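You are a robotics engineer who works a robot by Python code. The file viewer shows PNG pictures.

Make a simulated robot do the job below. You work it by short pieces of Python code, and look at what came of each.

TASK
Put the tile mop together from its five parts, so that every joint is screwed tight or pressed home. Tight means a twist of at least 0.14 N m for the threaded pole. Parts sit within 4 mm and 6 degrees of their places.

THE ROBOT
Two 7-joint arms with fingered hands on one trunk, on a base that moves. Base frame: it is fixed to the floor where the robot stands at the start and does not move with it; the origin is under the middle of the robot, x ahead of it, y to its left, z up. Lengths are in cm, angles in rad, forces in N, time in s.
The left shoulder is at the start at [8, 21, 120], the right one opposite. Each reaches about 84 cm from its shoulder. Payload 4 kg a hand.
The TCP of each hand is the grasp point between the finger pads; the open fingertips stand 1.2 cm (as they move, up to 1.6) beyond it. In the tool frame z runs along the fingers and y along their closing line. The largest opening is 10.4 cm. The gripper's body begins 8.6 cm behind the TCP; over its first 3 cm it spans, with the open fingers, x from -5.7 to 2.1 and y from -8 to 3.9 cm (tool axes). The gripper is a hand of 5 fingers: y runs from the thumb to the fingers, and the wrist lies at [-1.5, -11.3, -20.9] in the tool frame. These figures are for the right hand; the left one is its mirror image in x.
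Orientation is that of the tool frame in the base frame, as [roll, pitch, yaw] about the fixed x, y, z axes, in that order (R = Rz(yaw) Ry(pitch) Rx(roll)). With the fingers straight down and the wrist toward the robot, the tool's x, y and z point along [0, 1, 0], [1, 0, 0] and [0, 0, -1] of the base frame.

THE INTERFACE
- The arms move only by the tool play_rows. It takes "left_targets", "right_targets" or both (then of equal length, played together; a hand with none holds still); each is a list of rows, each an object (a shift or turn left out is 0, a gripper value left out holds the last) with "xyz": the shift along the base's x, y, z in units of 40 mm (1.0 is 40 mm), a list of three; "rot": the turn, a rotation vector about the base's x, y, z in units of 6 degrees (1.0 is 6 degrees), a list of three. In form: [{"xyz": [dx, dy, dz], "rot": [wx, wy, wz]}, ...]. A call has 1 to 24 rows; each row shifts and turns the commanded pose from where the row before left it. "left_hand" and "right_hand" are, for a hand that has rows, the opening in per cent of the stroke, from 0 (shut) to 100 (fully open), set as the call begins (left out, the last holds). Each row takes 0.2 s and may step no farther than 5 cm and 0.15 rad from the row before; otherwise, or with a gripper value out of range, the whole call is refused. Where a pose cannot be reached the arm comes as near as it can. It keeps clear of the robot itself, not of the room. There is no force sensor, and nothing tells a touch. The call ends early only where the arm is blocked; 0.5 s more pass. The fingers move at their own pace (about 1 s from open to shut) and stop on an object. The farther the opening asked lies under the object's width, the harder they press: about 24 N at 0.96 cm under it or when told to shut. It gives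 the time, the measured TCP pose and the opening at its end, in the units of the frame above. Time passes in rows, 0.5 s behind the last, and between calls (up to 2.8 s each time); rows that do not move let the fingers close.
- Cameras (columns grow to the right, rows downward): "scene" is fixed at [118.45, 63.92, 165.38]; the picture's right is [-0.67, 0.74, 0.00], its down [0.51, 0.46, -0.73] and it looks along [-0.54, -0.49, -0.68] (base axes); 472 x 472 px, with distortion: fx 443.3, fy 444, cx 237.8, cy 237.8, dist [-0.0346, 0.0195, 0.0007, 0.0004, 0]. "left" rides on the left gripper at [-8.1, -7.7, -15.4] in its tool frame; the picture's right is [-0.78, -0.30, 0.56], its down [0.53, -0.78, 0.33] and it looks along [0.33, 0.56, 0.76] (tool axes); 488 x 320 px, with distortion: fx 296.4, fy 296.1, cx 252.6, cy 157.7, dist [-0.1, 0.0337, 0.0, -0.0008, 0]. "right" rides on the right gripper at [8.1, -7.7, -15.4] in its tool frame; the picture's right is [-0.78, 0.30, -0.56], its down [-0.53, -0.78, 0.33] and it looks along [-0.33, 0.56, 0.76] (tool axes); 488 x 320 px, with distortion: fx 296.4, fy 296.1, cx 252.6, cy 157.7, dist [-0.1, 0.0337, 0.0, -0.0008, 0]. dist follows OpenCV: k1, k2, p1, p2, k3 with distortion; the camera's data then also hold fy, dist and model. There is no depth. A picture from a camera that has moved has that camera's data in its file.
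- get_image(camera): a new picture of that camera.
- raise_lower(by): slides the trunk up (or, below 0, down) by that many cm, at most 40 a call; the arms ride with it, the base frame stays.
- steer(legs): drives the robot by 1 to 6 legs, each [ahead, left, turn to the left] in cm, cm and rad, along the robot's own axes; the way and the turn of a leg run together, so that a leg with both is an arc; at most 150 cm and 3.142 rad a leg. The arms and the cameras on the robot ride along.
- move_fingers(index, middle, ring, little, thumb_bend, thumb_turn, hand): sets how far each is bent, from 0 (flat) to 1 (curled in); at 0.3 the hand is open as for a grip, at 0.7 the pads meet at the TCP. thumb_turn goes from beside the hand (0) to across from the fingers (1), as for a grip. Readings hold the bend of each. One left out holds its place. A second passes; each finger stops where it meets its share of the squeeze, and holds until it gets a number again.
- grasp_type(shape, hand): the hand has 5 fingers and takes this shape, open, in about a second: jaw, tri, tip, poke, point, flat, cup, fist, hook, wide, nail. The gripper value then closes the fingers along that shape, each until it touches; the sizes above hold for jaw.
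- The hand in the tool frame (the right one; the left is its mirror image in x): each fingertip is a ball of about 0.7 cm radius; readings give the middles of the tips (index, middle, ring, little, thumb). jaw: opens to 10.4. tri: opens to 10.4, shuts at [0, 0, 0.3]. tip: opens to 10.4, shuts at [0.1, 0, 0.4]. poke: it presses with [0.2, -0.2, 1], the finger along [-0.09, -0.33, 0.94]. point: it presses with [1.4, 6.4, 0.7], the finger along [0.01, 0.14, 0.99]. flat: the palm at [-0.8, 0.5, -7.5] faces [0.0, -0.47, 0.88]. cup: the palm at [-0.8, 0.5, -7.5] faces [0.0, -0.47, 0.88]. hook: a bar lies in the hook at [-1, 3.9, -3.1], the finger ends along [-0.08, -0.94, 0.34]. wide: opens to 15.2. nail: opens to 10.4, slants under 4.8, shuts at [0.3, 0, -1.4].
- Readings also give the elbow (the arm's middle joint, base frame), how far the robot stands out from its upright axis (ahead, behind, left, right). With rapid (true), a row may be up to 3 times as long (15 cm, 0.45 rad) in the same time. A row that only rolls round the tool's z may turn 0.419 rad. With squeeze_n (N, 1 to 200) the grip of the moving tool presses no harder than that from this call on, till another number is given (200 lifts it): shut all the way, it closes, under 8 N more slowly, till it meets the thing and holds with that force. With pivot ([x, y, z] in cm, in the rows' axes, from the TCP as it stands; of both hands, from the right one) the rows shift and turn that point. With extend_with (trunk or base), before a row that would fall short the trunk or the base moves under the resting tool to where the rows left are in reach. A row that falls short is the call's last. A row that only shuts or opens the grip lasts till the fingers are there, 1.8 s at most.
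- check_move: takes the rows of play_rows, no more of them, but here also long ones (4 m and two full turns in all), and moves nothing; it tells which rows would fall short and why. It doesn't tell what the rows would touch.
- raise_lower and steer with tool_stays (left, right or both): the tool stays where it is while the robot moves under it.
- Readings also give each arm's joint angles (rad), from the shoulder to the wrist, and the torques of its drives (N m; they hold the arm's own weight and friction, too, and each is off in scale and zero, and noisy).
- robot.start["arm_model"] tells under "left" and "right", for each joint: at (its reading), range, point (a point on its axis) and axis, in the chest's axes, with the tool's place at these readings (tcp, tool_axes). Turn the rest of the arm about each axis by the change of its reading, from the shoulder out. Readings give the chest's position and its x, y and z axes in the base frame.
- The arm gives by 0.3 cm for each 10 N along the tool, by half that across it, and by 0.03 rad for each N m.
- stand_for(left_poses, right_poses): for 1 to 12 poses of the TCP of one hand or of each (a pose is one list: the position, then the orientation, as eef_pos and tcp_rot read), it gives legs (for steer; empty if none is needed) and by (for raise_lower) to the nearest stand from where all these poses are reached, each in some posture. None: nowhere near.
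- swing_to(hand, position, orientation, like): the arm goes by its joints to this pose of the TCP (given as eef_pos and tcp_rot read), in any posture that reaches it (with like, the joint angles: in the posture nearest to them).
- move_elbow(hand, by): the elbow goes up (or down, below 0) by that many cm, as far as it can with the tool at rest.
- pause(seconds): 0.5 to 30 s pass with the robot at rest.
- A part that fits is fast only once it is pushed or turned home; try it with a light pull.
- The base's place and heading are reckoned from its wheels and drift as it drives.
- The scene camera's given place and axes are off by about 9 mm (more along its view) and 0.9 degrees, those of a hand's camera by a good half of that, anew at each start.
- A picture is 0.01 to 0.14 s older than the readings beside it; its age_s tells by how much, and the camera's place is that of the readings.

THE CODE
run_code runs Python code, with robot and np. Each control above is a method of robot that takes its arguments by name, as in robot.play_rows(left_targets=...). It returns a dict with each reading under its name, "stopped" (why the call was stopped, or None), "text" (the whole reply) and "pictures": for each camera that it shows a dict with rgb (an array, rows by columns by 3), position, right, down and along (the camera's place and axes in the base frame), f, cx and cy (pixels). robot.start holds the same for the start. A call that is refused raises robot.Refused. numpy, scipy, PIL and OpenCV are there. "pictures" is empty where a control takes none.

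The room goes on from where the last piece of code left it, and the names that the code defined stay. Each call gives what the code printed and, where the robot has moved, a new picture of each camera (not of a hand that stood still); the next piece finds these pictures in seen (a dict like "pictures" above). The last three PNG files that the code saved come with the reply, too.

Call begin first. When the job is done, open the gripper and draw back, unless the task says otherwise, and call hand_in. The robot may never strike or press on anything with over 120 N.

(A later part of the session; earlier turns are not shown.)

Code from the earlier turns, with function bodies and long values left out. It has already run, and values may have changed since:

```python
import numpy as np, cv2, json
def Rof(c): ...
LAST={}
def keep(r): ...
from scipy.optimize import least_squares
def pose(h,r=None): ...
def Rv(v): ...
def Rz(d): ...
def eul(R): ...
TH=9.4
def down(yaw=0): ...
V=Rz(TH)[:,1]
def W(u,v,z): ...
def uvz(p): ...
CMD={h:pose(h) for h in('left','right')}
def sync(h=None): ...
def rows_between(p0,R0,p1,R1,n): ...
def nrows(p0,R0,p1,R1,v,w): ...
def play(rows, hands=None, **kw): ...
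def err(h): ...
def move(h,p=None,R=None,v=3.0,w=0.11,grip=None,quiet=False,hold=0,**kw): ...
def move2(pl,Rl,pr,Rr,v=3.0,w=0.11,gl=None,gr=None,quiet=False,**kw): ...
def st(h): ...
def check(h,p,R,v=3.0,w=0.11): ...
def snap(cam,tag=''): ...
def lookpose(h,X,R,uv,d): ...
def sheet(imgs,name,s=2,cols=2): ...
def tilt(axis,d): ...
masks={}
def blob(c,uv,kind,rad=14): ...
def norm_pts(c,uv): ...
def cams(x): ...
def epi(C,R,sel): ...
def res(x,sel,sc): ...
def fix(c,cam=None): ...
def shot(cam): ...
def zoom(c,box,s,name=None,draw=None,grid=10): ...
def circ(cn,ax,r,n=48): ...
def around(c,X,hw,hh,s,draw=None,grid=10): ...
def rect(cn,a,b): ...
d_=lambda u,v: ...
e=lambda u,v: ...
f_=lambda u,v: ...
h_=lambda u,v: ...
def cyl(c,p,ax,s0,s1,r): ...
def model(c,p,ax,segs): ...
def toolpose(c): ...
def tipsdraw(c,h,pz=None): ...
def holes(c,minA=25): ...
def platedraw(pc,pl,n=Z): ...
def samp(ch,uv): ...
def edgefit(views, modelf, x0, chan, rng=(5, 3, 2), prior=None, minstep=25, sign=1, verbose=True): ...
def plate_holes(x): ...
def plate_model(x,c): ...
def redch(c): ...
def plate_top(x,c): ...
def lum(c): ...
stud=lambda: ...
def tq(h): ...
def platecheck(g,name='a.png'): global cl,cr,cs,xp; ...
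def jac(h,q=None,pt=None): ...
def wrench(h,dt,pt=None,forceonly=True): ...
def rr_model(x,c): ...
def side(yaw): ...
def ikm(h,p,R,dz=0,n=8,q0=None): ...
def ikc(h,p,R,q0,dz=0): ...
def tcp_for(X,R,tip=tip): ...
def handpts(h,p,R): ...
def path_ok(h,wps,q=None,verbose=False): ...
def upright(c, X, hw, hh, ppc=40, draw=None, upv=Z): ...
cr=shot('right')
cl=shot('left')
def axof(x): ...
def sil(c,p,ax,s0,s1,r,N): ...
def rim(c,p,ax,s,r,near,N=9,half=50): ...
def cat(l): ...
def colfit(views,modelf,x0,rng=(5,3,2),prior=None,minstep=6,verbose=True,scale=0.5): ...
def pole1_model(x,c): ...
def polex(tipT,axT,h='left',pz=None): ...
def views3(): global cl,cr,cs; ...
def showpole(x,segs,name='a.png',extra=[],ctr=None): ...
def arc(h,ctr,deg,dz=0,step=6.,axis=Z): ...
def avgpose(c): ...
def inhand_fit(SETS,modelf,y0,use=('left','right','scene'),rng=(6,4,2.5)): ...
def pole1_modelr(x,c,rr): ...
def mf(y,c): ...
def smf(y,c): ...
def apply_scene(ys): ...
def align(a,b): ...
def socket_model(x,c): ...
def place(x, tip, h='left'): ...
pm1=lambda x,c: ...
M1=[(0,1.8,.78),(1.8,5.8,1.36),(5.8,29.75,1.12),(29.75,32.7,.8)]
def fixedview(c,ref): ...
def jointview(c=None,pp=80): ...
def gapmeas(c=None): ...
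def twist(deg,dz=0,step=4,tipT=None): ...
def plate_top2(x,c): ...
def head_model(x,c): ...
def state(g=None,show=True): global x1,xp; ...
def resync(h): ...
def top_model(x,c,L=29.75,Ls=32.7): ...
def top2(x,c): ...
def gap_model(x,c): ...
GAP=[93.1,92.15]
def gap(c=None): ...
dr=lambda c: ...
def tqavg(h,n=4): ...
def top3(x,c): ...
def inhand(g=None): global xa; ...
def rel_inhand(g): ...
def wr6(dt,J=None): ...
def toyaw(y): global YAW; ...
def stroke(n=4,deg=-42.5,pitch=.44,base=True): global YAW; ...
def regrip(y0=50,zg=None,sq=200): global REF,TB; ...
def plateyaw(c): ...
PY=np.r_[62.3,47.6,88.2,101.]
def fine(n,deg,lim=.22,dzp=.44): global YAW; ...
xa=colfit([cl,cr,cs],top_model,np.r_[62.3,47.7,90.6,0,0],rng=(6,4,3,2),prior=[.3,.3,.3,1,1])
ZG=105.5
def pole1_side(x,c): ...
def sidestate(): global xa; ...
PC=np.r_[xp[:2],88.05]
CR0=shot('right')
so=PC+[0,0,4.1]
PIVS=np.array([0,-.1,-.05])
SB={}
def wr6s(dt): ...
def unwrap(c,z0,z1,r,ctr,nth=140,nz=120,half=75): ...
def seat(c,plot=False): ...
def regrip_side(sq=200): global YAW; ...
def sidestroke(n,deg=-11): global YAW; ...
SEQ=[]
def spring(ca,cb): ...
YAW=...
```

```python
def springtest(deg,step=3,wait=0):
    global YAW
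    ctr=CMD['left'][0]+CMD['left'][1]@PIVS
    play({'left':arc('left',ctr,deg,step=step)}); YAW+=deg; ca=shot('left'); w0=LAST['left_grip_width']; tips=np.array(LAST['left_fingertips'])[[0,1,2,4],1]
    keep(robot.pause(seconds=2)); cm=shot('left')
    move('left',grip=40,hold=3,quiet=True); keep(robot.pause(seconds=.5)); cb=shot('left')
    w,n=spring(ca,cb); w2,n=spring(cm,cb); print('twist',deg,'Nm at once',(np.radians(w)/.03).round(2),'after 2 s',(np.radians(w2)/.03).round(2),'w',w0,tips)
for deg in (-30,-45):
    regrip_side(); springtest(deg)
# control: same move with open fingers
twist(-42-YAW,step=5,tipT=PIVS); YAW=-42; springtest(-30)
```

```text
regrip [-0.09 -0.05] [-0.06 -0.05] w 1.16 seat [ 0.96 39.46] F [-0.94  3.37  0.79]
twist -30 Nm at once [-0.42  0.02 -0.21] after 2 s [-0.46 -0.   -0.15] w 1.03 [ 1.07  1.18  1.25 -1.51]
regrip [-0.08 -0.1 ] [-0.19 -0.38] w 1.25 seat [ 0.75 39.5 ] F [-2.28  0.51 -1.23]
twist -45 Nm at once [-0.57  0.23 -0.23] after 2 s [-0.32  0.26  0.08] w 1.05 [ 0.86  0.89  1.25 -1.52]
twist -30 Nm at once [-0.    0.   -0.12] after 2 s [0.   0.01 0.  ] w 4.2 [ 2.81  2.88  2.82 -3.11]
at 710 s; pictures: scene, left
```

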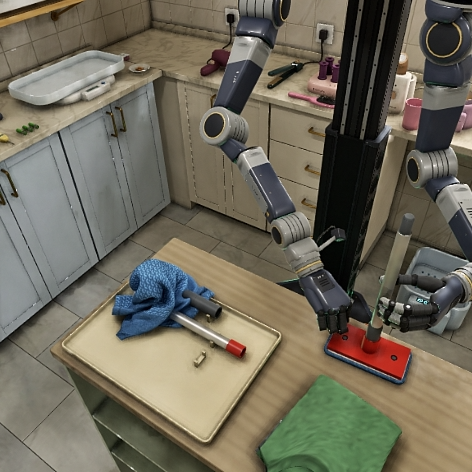

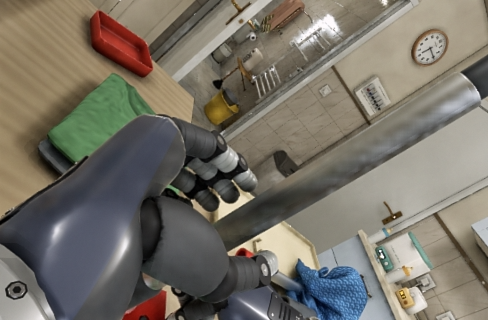

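```python
move('left',CMD['left'][0]-CMD['left'][1][:,2]*9,grip=70,v=1.5)
r=keep(robot.grasp_type(shape='hook',hand='left')); print(r['left_grip_width'],r['left_bend'],r['left_fingertips'])
ims=[]
for g in (100,70,50,35,20,0):
    r=move('left',grip=g,hold=3,quiet=True); print(g,r['left_grip_width'],r['left_bend'],r['left_fingertips']); c=shot('left'); cs=shot('scene'); p,R=toolpose(c)
    ims.append(zoom(c,(60,80,320,300),2,None,tipsdraw(c,'left')+[(circ(p+R@[x_,.8,-6],R[:,0],1.12),(0,255,0)) for x_ in(-2,0,2)]))
sheet(ims,'a.png',1,3)
```

```text
left pos [ 58.17  56.12 105.51] uvz [ 66.55  45.87 105.51] err [-0.1  -0.17  0.01] [-0.22 -0.03 -0.25] w 7.29 q [ 1.47  0.35 -0.68  1.01  1.82 -1.5  -0.27]
4.03 [0.59, 0.51, 0.55, 0.63, 0.34, 0.17] [[-0.8, 3.31, -1.51], [0.98, 3.83, -0.96], [2.8, 3.31, -1.45], [4.72, 2.41, -2.83], [-4.92, 4.89, -4.07]]
100 4.0 [0.59, 0.53, 0.58, 0.68, 0.34, 0.14] [[-0.79, 3.29, -1.64], [0.95, 3.69, -0.97], [2.83, 3.11, -1.65], [4.71, 2.11, -2.95], [-5.01, 4.77, -4.12]]
70 2.77 [0.75, 0.73, 0.74, 0.77, 0.76, 0.14] [[-0.71, 1.87, -2.53], [0.96, 2.05, -1.96], [2.77, 1.65, -2.49], [4.48, 0.95, -3.91], [-4.92, 4.92, -4.13]]
50 2.01 [0.81, 0.78, 0.79, 0.82, 0.76, 0.13] [[-0.72, 1.07, -3.3], [1.0, 1.31, -2.84], [2.63, 1.0, -3.31], [4.52, 0.46, -4.56], [-4.81, 4.84, -4.15]]
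35 1.43 [0.85, 0.83, 0.83, 0.86, 0.78, 0.13] [[-0.71, 0.78, -3.93], [1.01, 0.88, -3.46], [2.73, 0.51, -4.0], [4.41, 0.16, -5.06], [-4.76, 4.91, -4.23]]
20 1.0 [0.89, 0.88, 0.87, 0.87, 0.82, 0.13] [[-0.66, 0.66, -4.38], [1.04, 0.67, -4.17], [2.73, 0.24, -4.42], [4.35, 0.17, -5.16], [-3.85, 5.27, -4.39]]
0 0.2 [1.0, 1.0, 0.97, 0.91, 0.82, 0.13] [[-0.73, 0.35, -5.77], [0.99, 0.17, -5.92], [2.68, 0.07, -5.84], [4.42, 0.22, -5.85], [-3.88, 5.3, -4.28]]
at 724 s; pictures: scene, left, a.png
```

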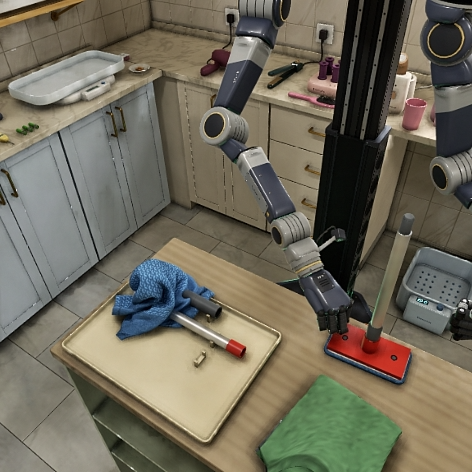

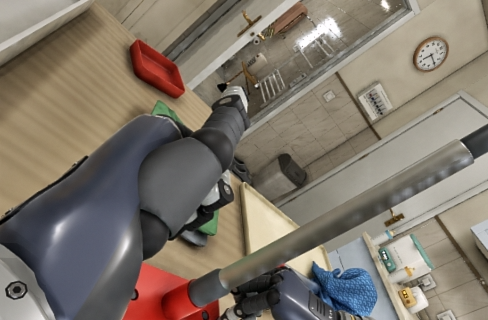

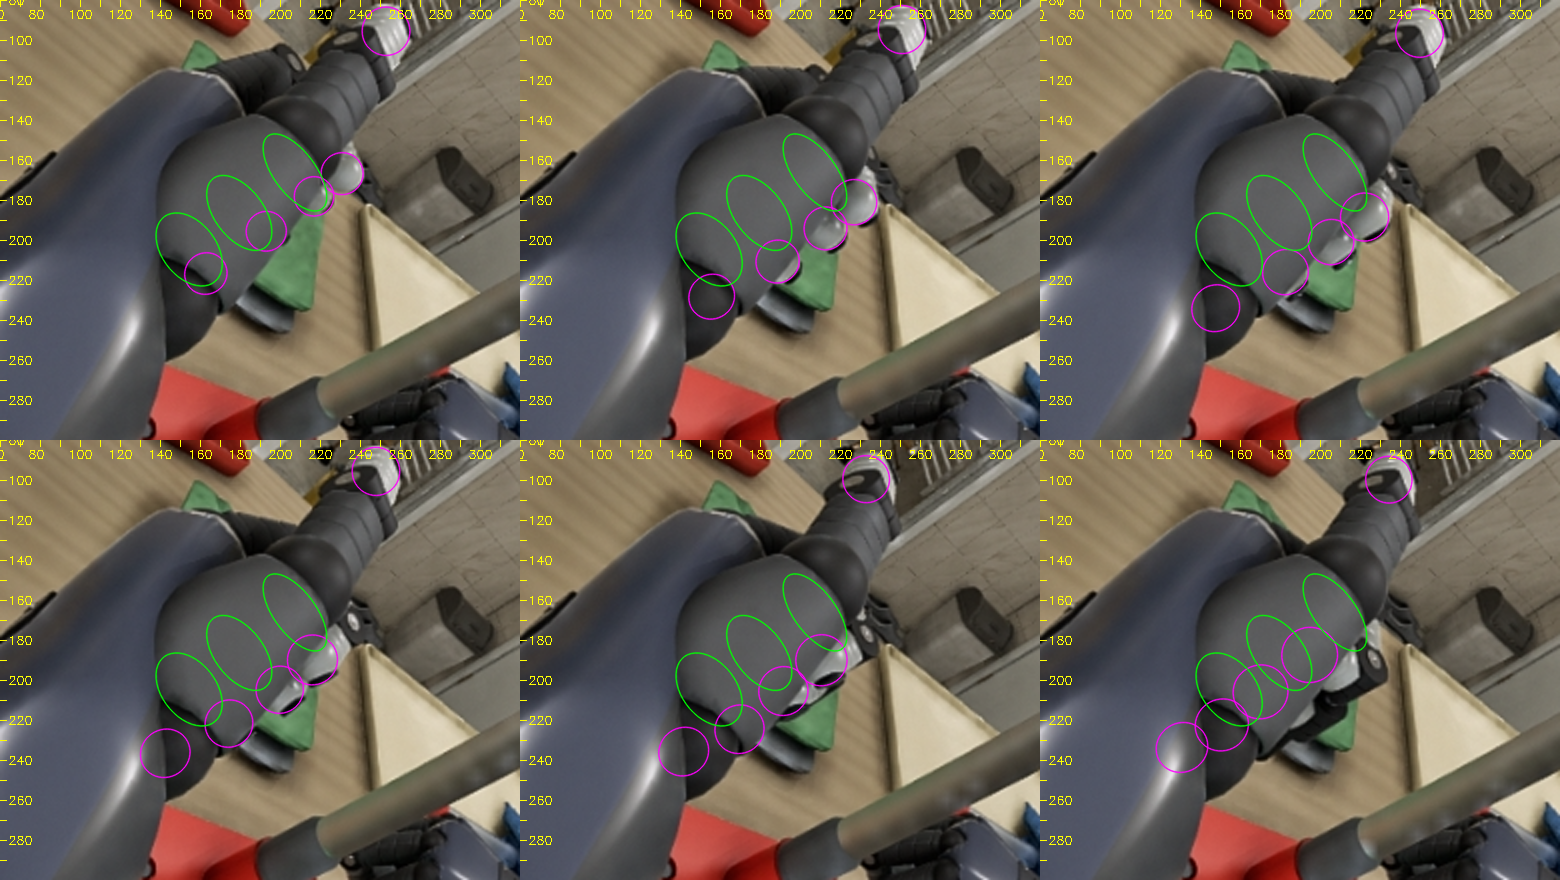

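```python
keep(robot.grasp_type(shape='jaw',hand='left')); move('left',grip=100,hold=2,quiet=True)
resync('left'); a=sidestate(); AXG=(xa[:3]+axof(xa)*15)[:2]; print(xa,AXG)
RW=side(-50); YAW=-50
def at(y,z,R=None): R=RW if R is None else R; return np.r_[AXG,ZG]-R@np.array([0,y,z])
move('left',at(.8,6),RW,v=1.5); move('left',at(.8,-3.5),RW,v=1,hold=1); TB=tqavg('left',2).mean(0)
def pole1_wrap(x,c):
    p=x[:3];ax=axof(x); s0=ZG-90.6
    if c['cam']=='left': l=[sil(c,p,ax,s0+4,s0+10,1.12,20)]
    elif c['cam']=='right': l=[sil(c,p,ax,2.4,5.0,1.36,20),rim(c,p,ax,5.85,1.15,True,11,55)]
    else: l=[sil(c,p,ax,2.4,5.0,1.36,8),sil(c,p,ax,s0+6,29.3,1.12,25),sil(c,p,ax,30.3,32.2,.8,8),rim(c,p,ax,29.75,1.12,True,5)]
    return cat(l)
def wrapstate():
    global xa
    views3(); xa=colfit([cl,cr,cs],pole1_wrap,xa,rng=(8,5,3,2),prior=[.3,.3,.1,1.5,1.5],verbose=False); p,R=avgpose(cl); ax=axof(xa); X=xa[:3]+ax*((p[2]-xa[2])/ax[2])
    return R.T@(X-p)
for z in (-4.3,-4.9,-5.4,-5.8):
    move('left',at(.9,z),RW,v=.3,hold=1,quiet=True); F_=RW.T@wrench('left',tq('left')-TB); a=wrapstate(); print(z,'inh',a,'pole',xa,'F tool',F_)
    if np.linalg.norm(F_[1:])>3: break
sheet([zoom(cl,(60,0,488,320),2,None,model(cl,xa[:3],axof(xa),M1)),upright(cs,np.r_[AXG,ZG],12,12,27,model(cs,xa[:3],axof(xa),M1))],'a.png',1)
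```

```text
[62.09 48.31 90.17  0.07  0.06] [62.11 48.32]
left pos [ 56.98  51.55 105.6 ] uvz [ 64.63  41.55 105.6 ] err [-0.06 -0.07  0.1 ] [-0.03  0.04  0.15] w 9.68 q [ 1.58 -0.2  -0.45  1.49  1.54 -1.35 -0.27]
left pos [ 64.21  45.38 105.5 ] uvz [ 70.76  34.28 105.5 ] err [-0.04 -0.06  0.  ] [-0.09 -0.04  0.15] w 9.68 q [ 1.49 -0.27 -0.65  1.5   1.57 -1.06 -0.33]
-4.3 inh [-0.01  0.94 -4.27] pole [62.07 48.3  90.17  0.39  0.12] F tool [-0.18  0.56  1.01]
-4.9 inh [-0.    0.9  -4.83] pole [62.1  48.3  90.18 -0.03  0.01] F tool [ 0.06 -0.44 -0.27]
-5.4 inh [-0.01  0.93 -5.29] pole [62.11 48.33 90.17  0.39  0.09] F tool [ 0.05 -0.84 -0.52]
-5.8 inh [-0.01  0.8  -5.82] pole [62.13 48.33 90.18  0.07 -0.02] F tool [ 0.19 -0.3   0.07]
at 741 s; pictures: scene, left, a.png
```

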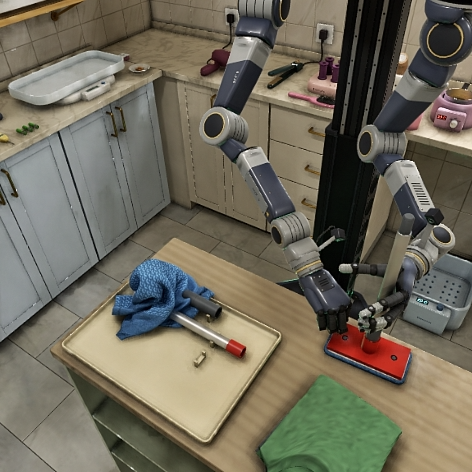

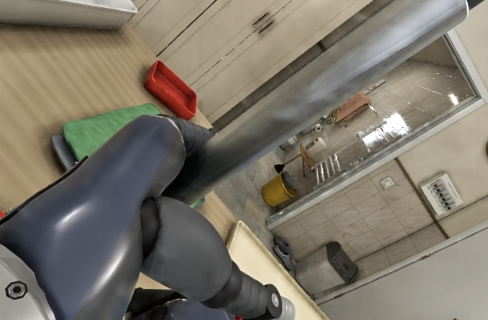

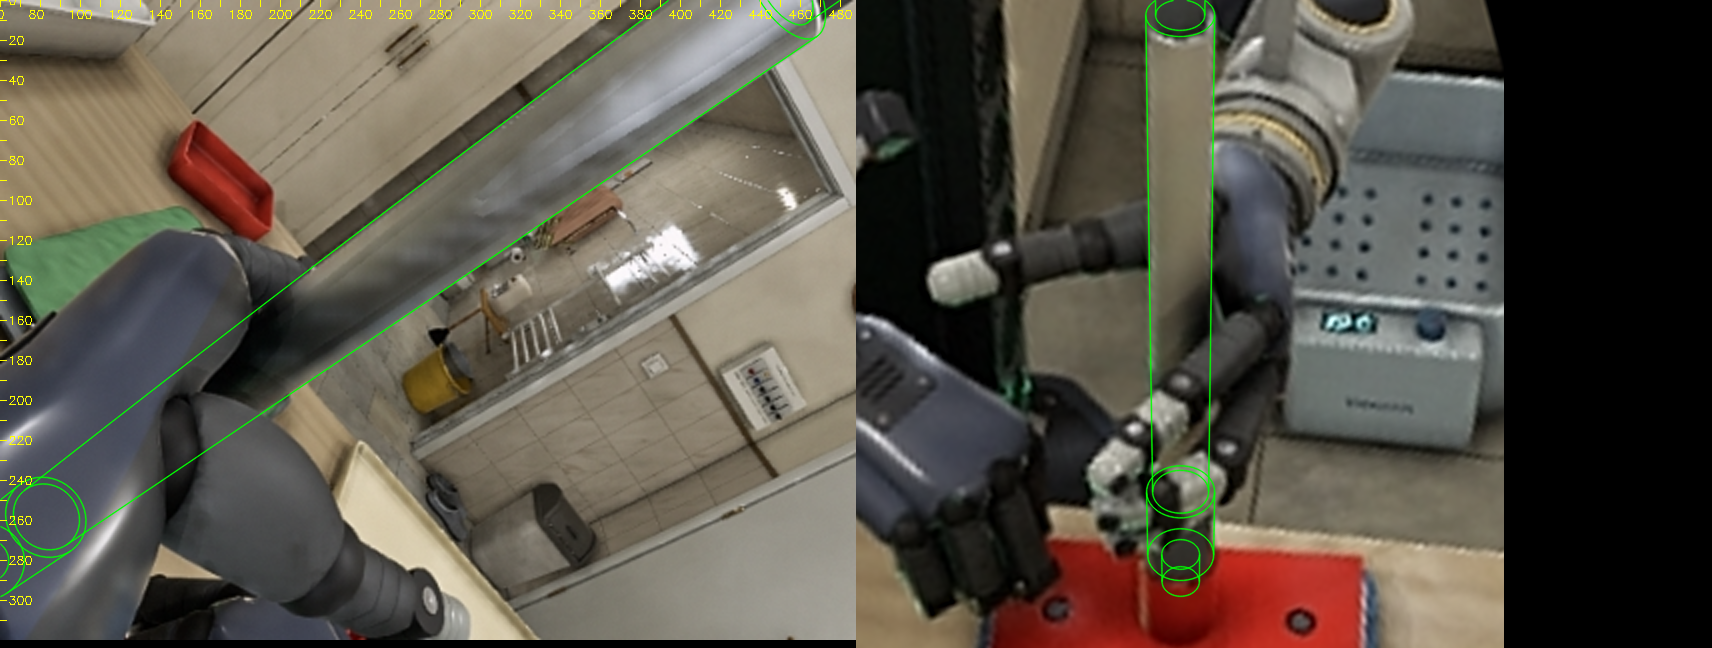

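```python
for z in (-6.1,-6.4,-6.7):
    move('left',at(.9,z),RW,v=.3,hold=1,quiet=True); F_=RW.T@wrench('left',tq('left')-TB); a=wrapstate(); print(z,'inh',a,'pole',xa,'F tool',F_)
    if np.linalg.norm(F_[1:])>2: break
for b in (.75,.85,1.0):
    r=keep(robot.move_fingers(index=b,middle=b,ring=b,little=b,hand='left')); F_=RW.T@wrench('left',tq('left')-TB); a=wrapstate()
    print(b,r['left_bend'],r['left_fingertips'],'inh',a,'pole',xa,'F tool',F_)
    if np.abs(xa[3:]).max()>2: break
sheet([zoom(cl,(60,0,488,320),2,None,model(cl,xa[:3],axof(xa),M1)),upright(cs,np.r_[AXG,ZG],12,12,27,model(cs,xa[:3],axof(xa),M1))],'a.png',1)
```

```text
-6.1 inh [-0.    0.91 -6.08] pole [62.13 48.18 90.18  0.11  0.27] F tool [ 0.11 -1.12 -0.12]
-6.4 inh [-0.01  1.03 -6.28] pole [62.16 48.27 90.23  0.43  0.21] F tool [-0.06 -1.05  1.11]
-6.7 inh [ 0.    0.85 -6.51] pole [62.22 48.3  90.25  0.08  0.06] F tool [ 0.66 -0.81  3.29]
0.75 [0.68, 0.67, 0.7, 0.39, 0.34, 0.97] [[-0.58, 0.75, 0.42], [1.13, 1.44, 0.09], [2.71, 1.05, -0.3], [4.37, 4.93, -1.51], [0.02, -5.92, 0.12]] inh [ 0.02  1.04 -6.37] pole [62.22 48.3  90.22  0.97  0.27] F tool [ 0.15 -1.89  2.21]
0.85 [0.73, 0.83, 0.82, 0.44, 0.34, 0.98] [[-0.6, 0.03, 0.08], [0.92, -1.27, -2.27], [2.52, -1.6, -2.52], [4.35, 4.4, -1.27], [0.03, -5.89, 0.24]] inh [ 0.02  1.12 -6.32] pole [62.2  48.28 90.18  1.46  0.41] F tool [ 0.21 -2.78  1.43]
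1.0 [0.74, 0.95, 0.94, 0.55, 0.35, 0.98] [[-0.62, -0.31, -0.19], [0.86, -1.54, -4.83], [2.13, -2.43, -5.19], [4.69, 2.56, -1.06], [-0.02, -5.91, 0.11]] inh [ 0.01  1.27 -6.14] pole [61.9  48.16 89.93  3.64  1.09] F tool [ 0.27 -4.08  0.75]
at 754 s; pictures: scene, left, a.png
```

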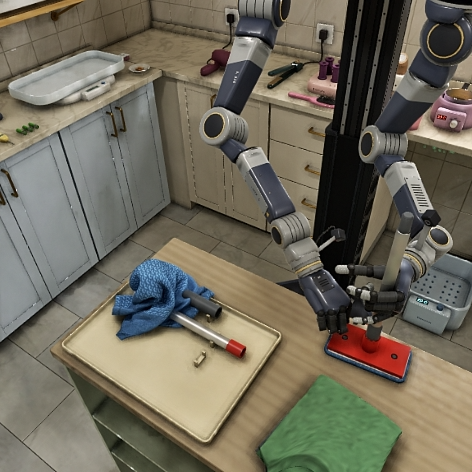

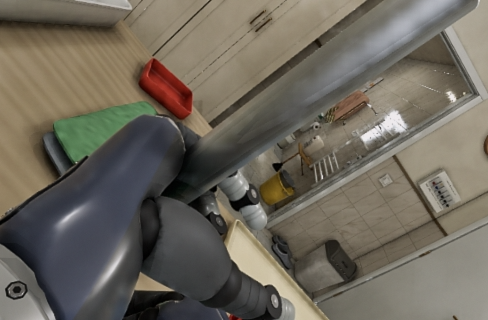

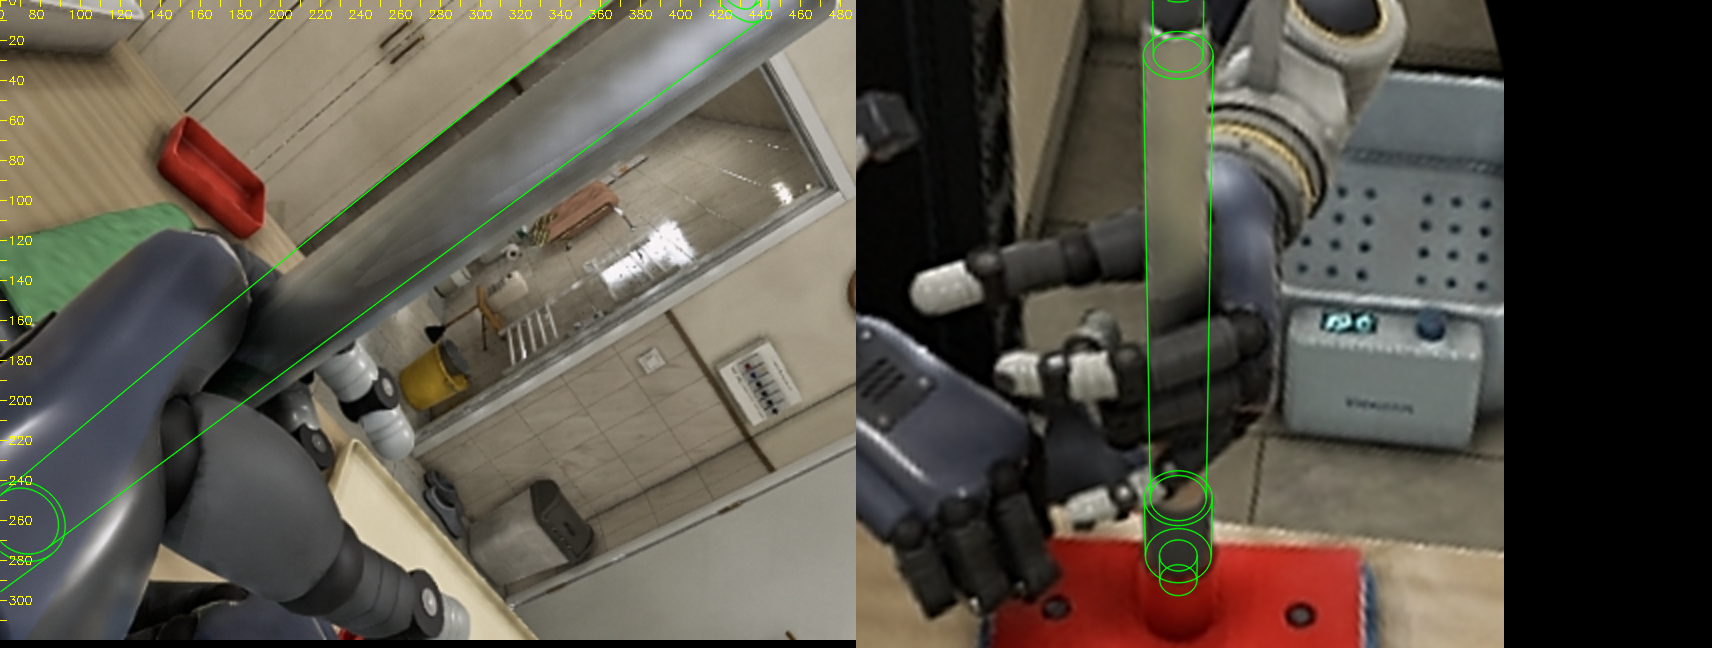

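```python
xa=np.r_[AXG,90.2,0,-1]; print(wrapstate(),xa)
for it in range(3):
    F_=RW.T@wrench('left',tqavg('left',2).mean(0)-TB); print('F tool',F_)
    xa_=xa.copy(); lean=RW.T@(axof(xa)*15+xa[:3]-np.r_[AXG,105.2]); lean[0]=0; print('lean',lean)
    move('left',CMD['left'][0]-RW@(np.clip(F_*[0,1,1]*.07,-.3,.3)+lean*.7),v=.25,hold=1,quiet=True)
    r=keep(robot.move_fingers(index=1,middle=1,ring=1,little=1,hand='left')); xa=np.r_[AXG,90.2,0,0]; a=wrapstate()
    print(r['left_bend'],r['left_fingertips'],'inh',a,'pole',xa)
print(RW.T@wrench('left',tqavg('left',2).mean(0)-TB))
sheet([zoom(cl,(60,0,488,320),2,None,model(cl,xa[:3],axof(xa),M1)),upright(cs,np.r_[AXG,ZG],12,12,27,model(cs,xa[:3],axof(xa),M1))],'a.png',1)
```

```text
[ 0.    0.45 -6.58] [62.11 48.18 90.04 -0.33 -0.19]
F tool [ 0.05 -4.13  1.06]
lean [ 0.   -0.21  0.05]
[0.8, 1.0, 0.97, 0.73, 0.35, 0.98] [[-0.41, -1.38, -1.28], [0.89, -0.74, -5.71], [2.49, -1.53, -5.8], [3.96, 0.15, -1.44], [-0.02, -5.91, 0.11]] inh [-0.02  0.28 -6.88] pole [61.98 48.2  90.21 -0.3   0.19]
F tool [-1.11 -0.76 -1.91]
lean [ 0.   -0.19 -0.11]
[0.84, 0.99, 0.99, 0.75, 0.34, 1.0] [[-0.38, -1.74, -2.42], [1.08, -0.77, -5.71], [2.48, -1.06, -6.18], [3.68, -0.28, -1.68], [0.02, -5.91, 0.28]] inh [-0.02  0.38 -6.86] pole [62.01 48.22 90.2   0.19  0.37]
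F tool [-2.45  2.09  0.26]
lean [ 0.   -0.03 -0.04]
[0.89, 1.0, 0.99, 0.77, 0.34, 1.0] [[-0.45, -1.87, -3.57], [1.08, -0.77, -5.71], [2.49, -0.98, -6.19], [3.6, -0.73, -1.98], [0.02, -5.91, 0.28]] inh [-0.01  0.39 -6.81] pole [62.03 48.21 90.19  0.31  0.43]
[-2.9   0.21 -0.49]
at 763 s; pictures: scene, left, a.png
```

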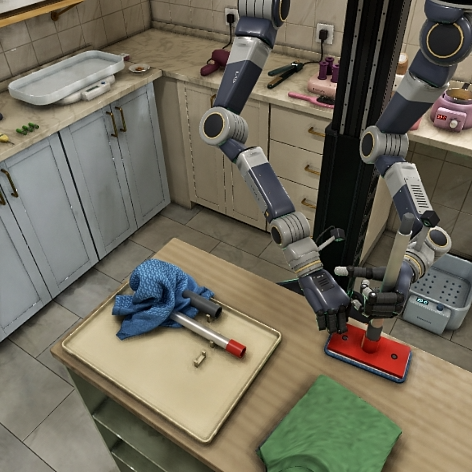

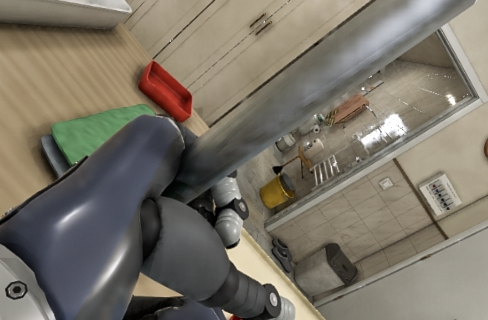

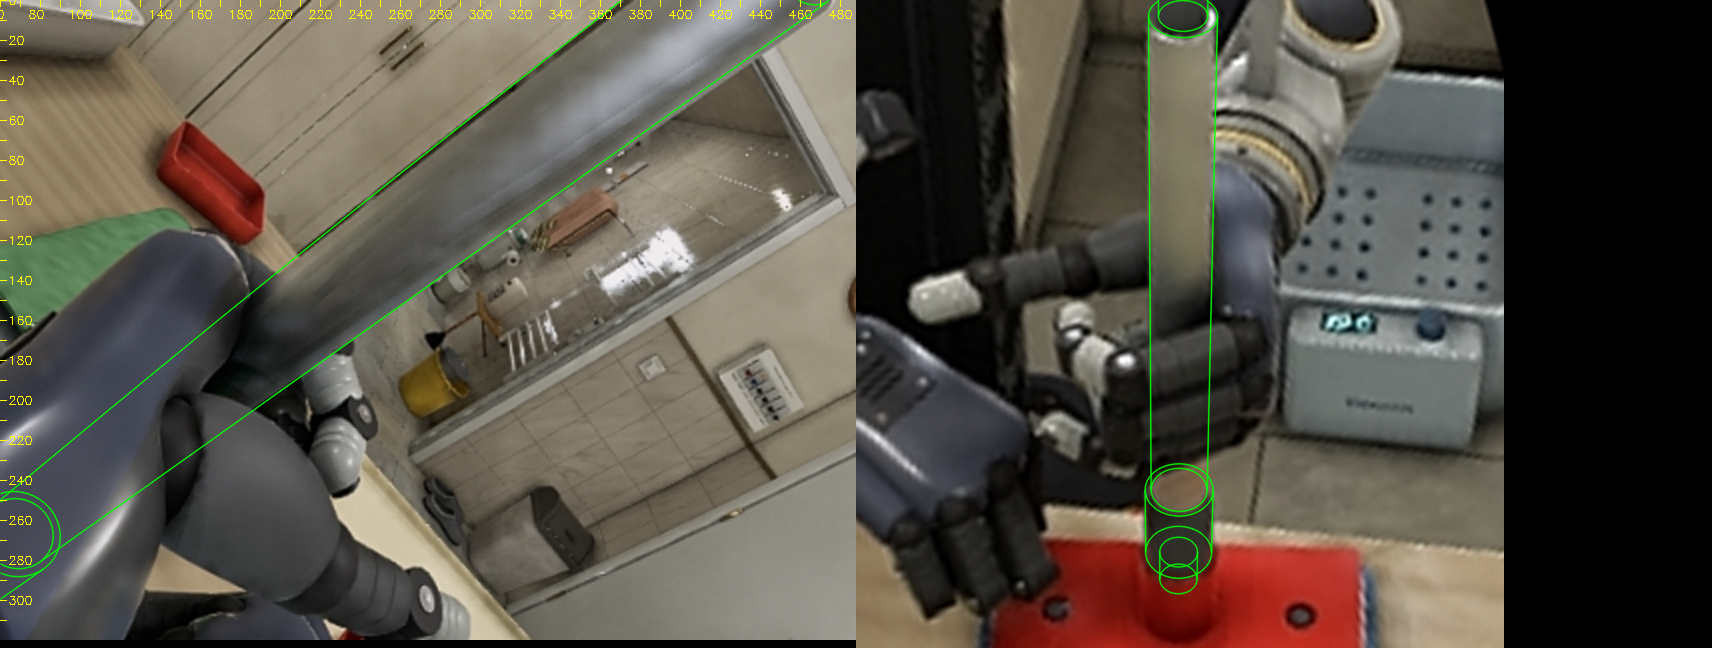

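```python
for it in range(4):
    r=keep(robot.move_fingers(index=1,middle=1,ring=1,little=1,hand='left')); print(r['left_bend'],r['left_fingertips'][:4])
a=wrapstate(); print(a,xa,RW.T@wrench('left',tqavg('left',2).mean(0)-TB),seat(cr)*10,plateyaw(cr))
PIVW=np.array([0,a[1],a[2]]); tRa=tqavg('right',2).mean(0)
for k in range(4):
    twist(-7,step=1.5,tipT=PIVW); YAW-=7; a=wrapstate(); print(YAW,'inh',a,'pole',xa,'seat',seat(cr)*10,'plate',plateyaw(cr),'errz',err('left')[1],'bend',LAST['left_bend'],'FR',wrench('right',tq('right')-tRa))
    if np.abs(xa[3:]).max()>2 or PY[3]<97: break
Ta=tqavg('left',3).mean(0); ca=shot('left'); print(LAST['left_fingertips'])
```

```text
[0.94, 0.99, 0.99, 0.79, 0.34, 1.0] [[-0.42, -1.44, -4.72], [1.08, -0.77, -5.71], [2.53, -1.05, -6.16], [3.51, -0.9, -2.37]]
[0.98, 1.0, 0.99, 0.81, 0.34, 1.0] [[-0.54, -0.91, -5.59], [0.9, -0.74, -5.73], [2.52, -1.11, -6.17], [3.4, -1.26, -2.91]]
[0.99, 1.0, 1.0, 0.83, 0.34, 1.0] [[-0.58, -0.66, -5.76], [1.04, -0.61, -5.89], [2.52, -1.11, -6.17], [3.33, -1.48, -3.33]]
[0.99, 1.0, 1.0, 0.85, 0.34, 1.0] [[-0.58, -0.66, -5.76], [0.97, -0.79, -5.71], [2.52, -1.12, -6.18], [3.35, -1.62, -3.7]]
[ 0.01  0.44 -6.82] [62.23 48.34 90.25 -0.36  0.06] [-5.59 -3.44  0.59] [ 1.53 39.38] [ 61.9   47.35  88.53 103.75]
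-57 inh [ 0.03  0.25 -7.  ] pole [61.8  48.46 90.27  0.35  0.24] seat [ 1.59 39.78] plate [ 61.66  47.22  88.52 106.62] errz [ 0.98 -0.87  0.39] bend [1.0, 1.0, 1.0, 0.86, 0.34, 1.0] FR [-1.51 -2.26 -1.13]
-64 inh [ 0.07  0.24 -7.1 ] pole [62.12 48.5  90.16 -0.83  0.04] seat [ 1.75 39.94] plate [ 61.78  47.88  88.2  106.97] errz [ 0.9  -0.48  0.11] bend [1.0, 1.0, 0.99, 0.86, 0.34, 1.0] FR [-2.73 -6.18 -1.16]
-71 inh [ 0.05  0.29 -7.02] pole [61.99 48.45 90.14  0.18  0.25] seat [ 1.54 39.5 ] plate [ 61.6   47.6   88.03 105.59] errz [ 0.56 -0.37  0.06] bend [0.99, 0.98, 0.99, 0.89, 0.34, 1.0] FR [ -5.98 -13.48   1.09]
-78 inh [ 0.07  0.1  -7.12] pole [61.86 48.36 90.34  0.34  0.34] seat [ 1.24 39.56] plate [ 61.59  47.65  88.02 104.99] errz [ 0.76 -0.49 -0.21] bend [1.0, 0.99, 0.99, 0.93, 0.34, 1.0] FR [ -5.66 -13.82   2.05]
[[-0.62, -0.44, -5.71], [1.04, -0.72, -5.68], [2.4, -0.92, -6.11], [3.1, -1.79, -5.79], [0.02, -5.91, 0.28]]
at 778 s; pictures: scene, left
```

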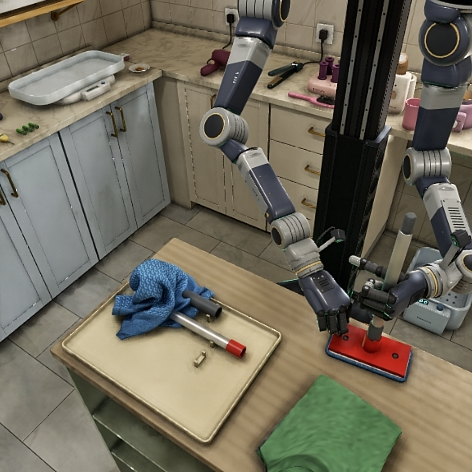

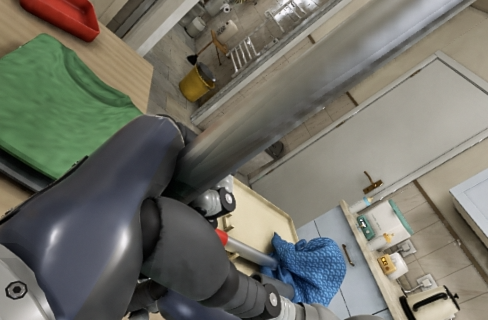

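```python
tRb=tq('right')
r=keep(robot.move_fingers(index=.72,middle=.72,ring=.72,little=.5,hand='left')); r=keep(robot.move_fingers(index=.5,middle=.5,ring=.5,little=.35,hand='left'))
Tb=tqavg('left',3).mean(0); cb=shot('left')
def spring(ca,cb,m=None):
    ga=cv2.cvtColor(ca['rgb'],cv2.COLOR_RGB2GRAY); gb=cv2.cvtColor(cb['rgb'],cv2.COLOR_RGB2GRAY)
    if m is None: m=masks['left'].copy(); cv2.line(m,(200,240),(488,60),0,90); cv2.circle(m,(240,210),85,0,-1)
    p0=cv2.goodFeaturesToTrack(ga,400,.01,5,mask=m); p1,ok,_=cv2.calcOpticalFlowPyrLK(ga,gb,p0,None,winSize=(15,15),maxLevel=1)
    ok=ok[:,0]==1; a=np.c_[norm_pts(ca,p0[ok,0]),np.ones(ok.sum())]; b=np.c_[norm_pts(ca,p1[ok,0]),np.ones(ok.sum())]
    a/=np.linalg.norm(a,axis=1,keepdims=True); b/=np.linalg.norm(b,axis=1,keepdims=True); R=Rof(ca); a=a@R.T; b=b@R.T
    far=a[:,2]>-.3
    o=least_squares(lambda w:((b[far]@Rv(w).T-a[far])*296).ravel(),np.zeros(3),loss='cauchy',f_scale=.2)
    return np.degrees(o.x),far.sum()
mw=masks['left'].copy(); cv2.line(mw,(180,190),(440,0),0,110); cv2.circle(mw,(230,200),70,0,-1)
w,n=spring(ca,cb,mw); wd=wr6s(Ta-Tb)[0]; print('spring Nm',(np.radians(w)/.03).round(2),n,'drives',wd,'pole-tcp',CMD['left'][1]@PIVW)
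a=wrapstate(); print(a,xa,seat(cr)*10,plateyaw(cr),wrench('right',tq('right')-tRa),LAST['left_bend'])
sheet([upright(cr,PC+[0,0,3],10,8,40),upright(cs,PC+[0,0,6],12,12,27)],'a.png',1)
```

```text
spring Nm [-0.27  0.31  0.18] 265 drives [-3.87  4.97  0.96 -0.33  0.27 -0.12] pole-tcp [-2.08  6.51 -0.  ]
[-0.    0.14 -6.89] [61.87 48.34 90.43  0.49  0.19] [ 0.84 39.22] [ 61.61  47.47  88.02 104.57] [ -5.5  -13.48   1.51] [0.5, 0.5, 0.5, 0.37, 0.34, 0.98]
at 783 s; pictures: scene, left, a.png
```

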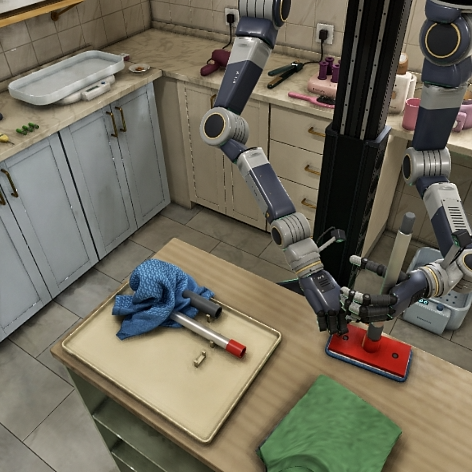

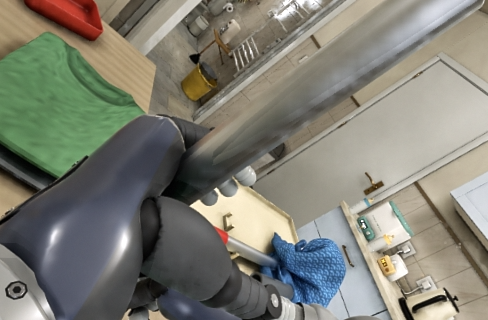

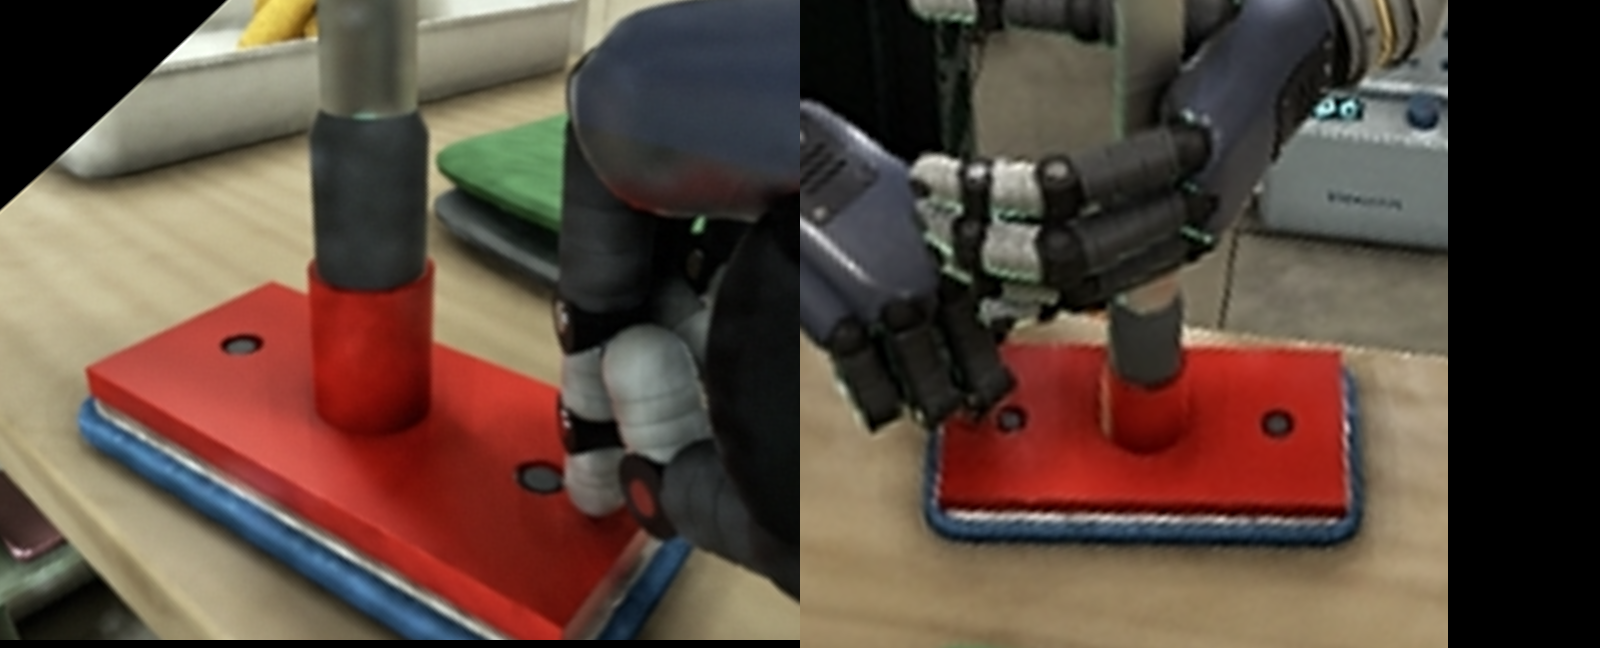

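```python
keep(robot.grasp_type(shape='jaw',hand='left')); 
move('left',CMD['left'][0]-CMD['left'][1]@[0,-.2,6.8],grip=55,v=1)
move('right',CMD['right'][0]+[0,0,2.2],v=.3,hold=1); resync('right'); keep(robot.pause(seconds=.5)); views3()
xp=colfit([cr,cs],lambda x,c:head_model(np.r_[x[:3],0,0,x[3]],c),np.r_[61.9,48.3,88.05,104.5],rng=(6,4,3,2),prior=[.5,.5,.2,4]); print(xp)
xa=np.r_[xp[:2],90.2,0,0]; print(sidestate(),xa)
resync('left'); YAW=-78; regrip_side()
T0=tqavg('left',3).mean(0); z0=pose('left')[0][2]; c0=shot('left')
for k in range(12):
    move('left',CMD['left'][0]+[0,0,-.3],v=.15,hold=1,quiet=True); F_=wr6s(tq('left')-T0)[0]; print(k,F_[:3],'dz',round(pose('left')[0][2]-z0,2),'err',err('left')[0][2].round(2),'w',LAST['left_grip_width'])
    if F_[2]<-45 or pose('left')[0][2]-z0<-1.2: break
c1=shot('left'); move('left',grip=48,hold=3); 
```

```text
left pos [ 62.18  48.11 105.73] uvz [ 69.2   37.31 105.73] err [ 0.26 -0.14  0.23] [ 0.05 -0.15  0.07] w 5.66 q [ 1.38  0.24 -0.74  1.15  1.78 -1.41 -0.25]
right pos [63.61 41.38 89.76] uvz [69.51 30.44 89.76] err [-0.01  0.03 -0.1 ] [ 0.05  0.04 -0.12] w 0.01 q [-0.09  0.64 -1.28  0.92  0.67 -0.22 -0.01]
right 162 / 184 0.35; scene 166 / 184 0.3; 
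[ 61.9   48.18  88.03 104.97]
[-0.   -0.06 -0.13] [61.97 48.26 90.13 -0.15  0.12]
regrip [-0.18 -0.09] [-0.11 -0.04] w 1.27 seat [ 5.96 49.95] F [-0.05 -1.38 -3.29]
0 [ 1.99  1.77 -6.4 ] dz -0.04 err 0.39 w 1.27
1 [-1.73 -1.29 -7.2 ] dz -0.31 err 0.42 w 1.29
2 [ -1.24   0.25 -12.56] dz -0.31 err 0.72 w 1.32
3 [  0.77   1.37 -18.34] dz -0.57 err 0.76 w 1.31
4 [ -4.05  -1.94 -16.2 ] dz -0.75 err 0.88 w 1.32
5 [  1.32   3.37 -22.53] dz -0.95 err 0.98 w 1.32
6 [ -0.57   1.45 -24.14] dz -1.08 err 1.15 w 1.31
7 [ -4.36  -0.2  -19.96] dz -1.58 err 0.95 w 1.26
left pos [ 61.98  48.26 103.07] uvz [ 69.03  37.49 103.07] err [ 0.13 -0.03 -0.03] [-0.11 -0.12 -0.35] w 4.85 q [ 1.56 -0.33 -0.56  1.46  1.6  -1.09 -0.44]
at 807 s; pictures: scene, right, left
```

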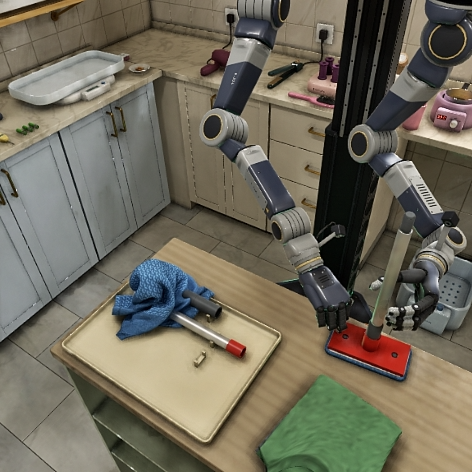

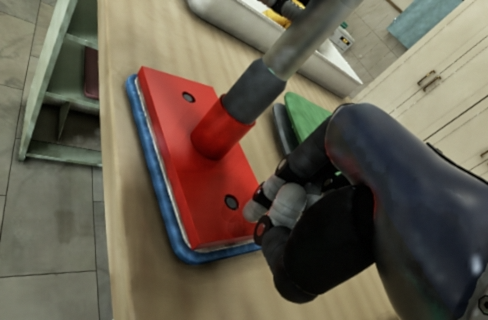

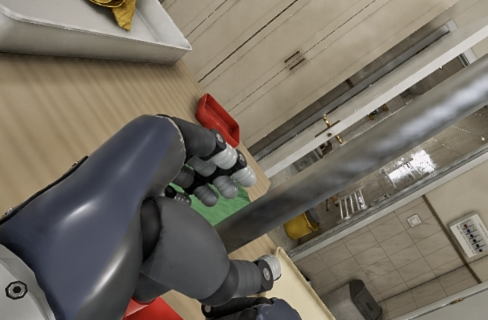

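```python
move('right',CMD['right'][0]+[0,0,1.2],v=.5,hold=1); keep(robot.pause(seconds=.5))
CR0=shot('right'); PC=np.r_[61.93,48.22,88.05]; PY[:]=np.r_[PC,105]; print(plateyaw(CR0)); PC[:2]=PY[:2]; so=PC+[0,0,4.1]; GAP[:]=[92.1,92.1]; print(seat(CR0)*10)
def headyaw():
    c=shot('scene'); g=colfit([c],lambda x,c:head_model(np.r_[x[:2],88.05,0,0,x[2]],c),HY,rng=(7,5,3,2),prior=[.5,.5,8],verbose=False); HY[:]=g; return g
HY=np.r_[61.93,48.22,105]; print(headyaw())
regrip_side(); T0=tqavg('left',3).mean(0); print('grip alone',wr6s(T0-SB[-42][0])[0][:3])
move('left',CMD['left'][0]+[0,0,-.25],v=.15,hold=1,quiet=True)
for k in range(2):
    twist(-11,step=2,tipT=PIVS); YAW-=11; F_=wr6s(tqavg('left',2).mean(0)-SB[YAW][0])[0]; print(YAW,'F',F_[:3],'head',headyaw(),'w',LAST['left_grip_width'])
```

```text
right pos [63.74 41.21 91.03] uvz [69.61 30.25 91.03] err [ 0.06 -0.2   0.06] [0.04 0.1  0.04] w 0.01 q [-0.07  0.64 -1.26  0.97  0.64 -0.26 -0.01]
[ 61.55  47.92  88.03 105.06]
[ 1.1  39.56]
[ 61.81  48.09 104.66]
regrip [-0.14 -0.07] [-0.35 -0.13] w 0.98 seat [ 0.62 39.66] F [ 1.03  1.34 -4.17]
grip alone [-1.05  0.2  -2.76]
-53 F [ 1.32  1.28 -6.04] head [ 61.3   48.   100.29] w 0.89
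-64 F [ 2.42  0.61 -7.13] head [60.75 48.3  95.6 ] w 0.9
at 824 s; pictures: scene, right, left
```

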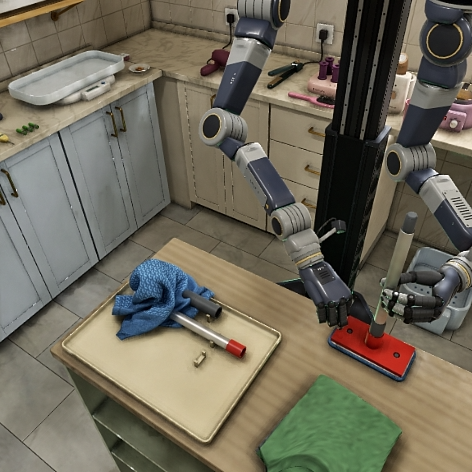

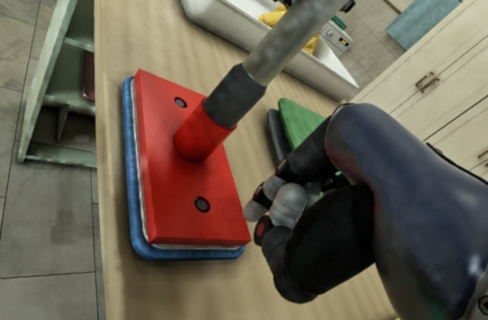

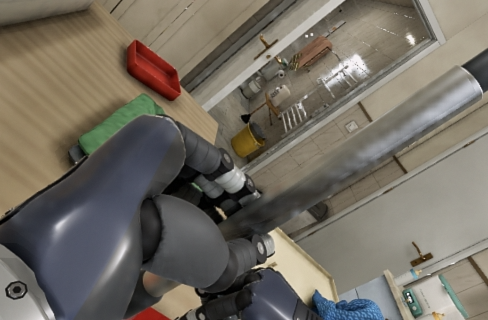

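```python
move('left',grip=50,hold=4)
print(headyaw())
move('right',CMD['right'][0]+[0,0,8]-V*10,v=2)
keep(robot.grasp_type(shape='jaw',hand='right')); resync('right')
SIDER=np.array([[0,0,1.],[0,-1,0],[1,0,0]]).T   # right hand: x up, y right, z ahead
def sider(yaw): return Rz(TH+yaw)@SIDER
xa=np.r_[HY[:2],90.15,0,0]; cl=shot('left'); cs=shot('scene'); xa=colfit([cl,cs],pole1_side,xa,rng=(8,5,3,2),prior=[.3,.3,.1,.5,.5]); print(xa,uvz(xa[:3]))
AX=(xa[:3]+axof(xa)*22)[:2]; ZR=115
wps=[(W(64,14,112),Rz(60)@tilt(V,-50)@down(0)),(np.r_[AX,ZR]-sider(72)[:,2]*14,sider(72)),(np.r_[AX,ZR],sider(72)),(np.r_[AX,ZR],sider(45))]
print(path_ok('right',wps))
```

```text
left pos [ 61.84  48.3  105.36] uvz [ 68.9   37.55 105.36] err [-0.01  0.13  0.11] [0.04 0.09 0.16] w 5.21 q [ 1.45 -0.01 -0.61  1.35  1.63 -1.31 -0.25]
[60.78 48.26 95.62]
right pos [65.26 31.46 99.04] uvz [69.52 20.38 99.04] err [-0.05 -0.08  0.07] [ 0.05 -0.03  0.04] w 0.01 q [ 0.5   0.64 -1.51  1.46  0.78 -0.52 -0.17]
left 48 / 81 0.24; scene 85 / 87 0.16; 
[60.85 48.3  90.08 -0.18  0.28] [67.92 37.71 90.08]
 wp [ 64.  14. 112.] [ 1.39  0.55 -2.02  1.88  1.78 -0.34 -1.29] 0.0 elb [ 31.77 -27.34 113.72] wr [ 53.64  -6.94 116.76]
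 wp [ 63.54  24.51 115.  ] [ 0.8   0.36 -2.01  1.75  1.92  0.63 -0.03] 0.01 elb [ 37.16 -20.42 111.15] wr [ 46.29   8.13 113.5 ]
 wp [ 67.87  37.83 115.  ] [ 1.33 -0.76 -1.64  1.28  1.76 -0.2  -0.97] 0.01 elb [ 23.71   8.5  117.05] wr [ 50.62  21.44 113.5 ]
 wp [ 67.87  37.83 115.  ] [ 1.37 -1.14 -1.26  0.97  2.7  -0.71 -2.35] 0.01 elb [ 23.08  15.61 127.01] wr [ 45.06  31.05 113.5 ]
True
at 830 s; pictures: scene, right, left
```

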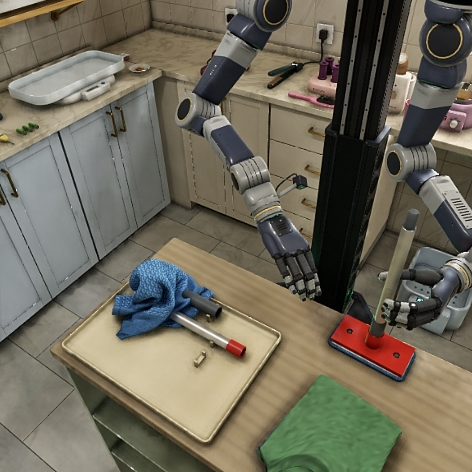

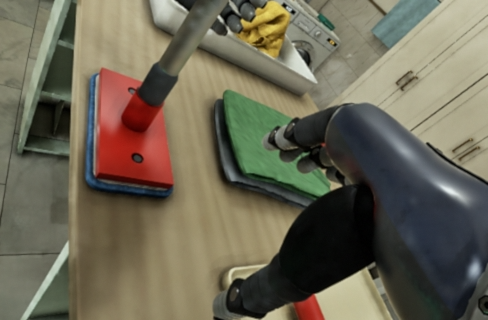

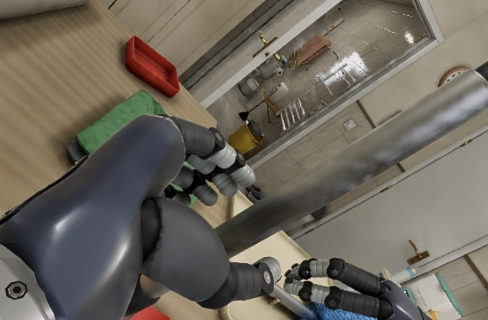

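```python
views3()
from PIL import Image
sheet([Image.fromarray(cs['rgb']),Image.fromarray(cl['rgb']),Image.fromarray(cr['rgb'])],'a.png',2,2)
```

```text
at 830 s; pictures: a.png
```

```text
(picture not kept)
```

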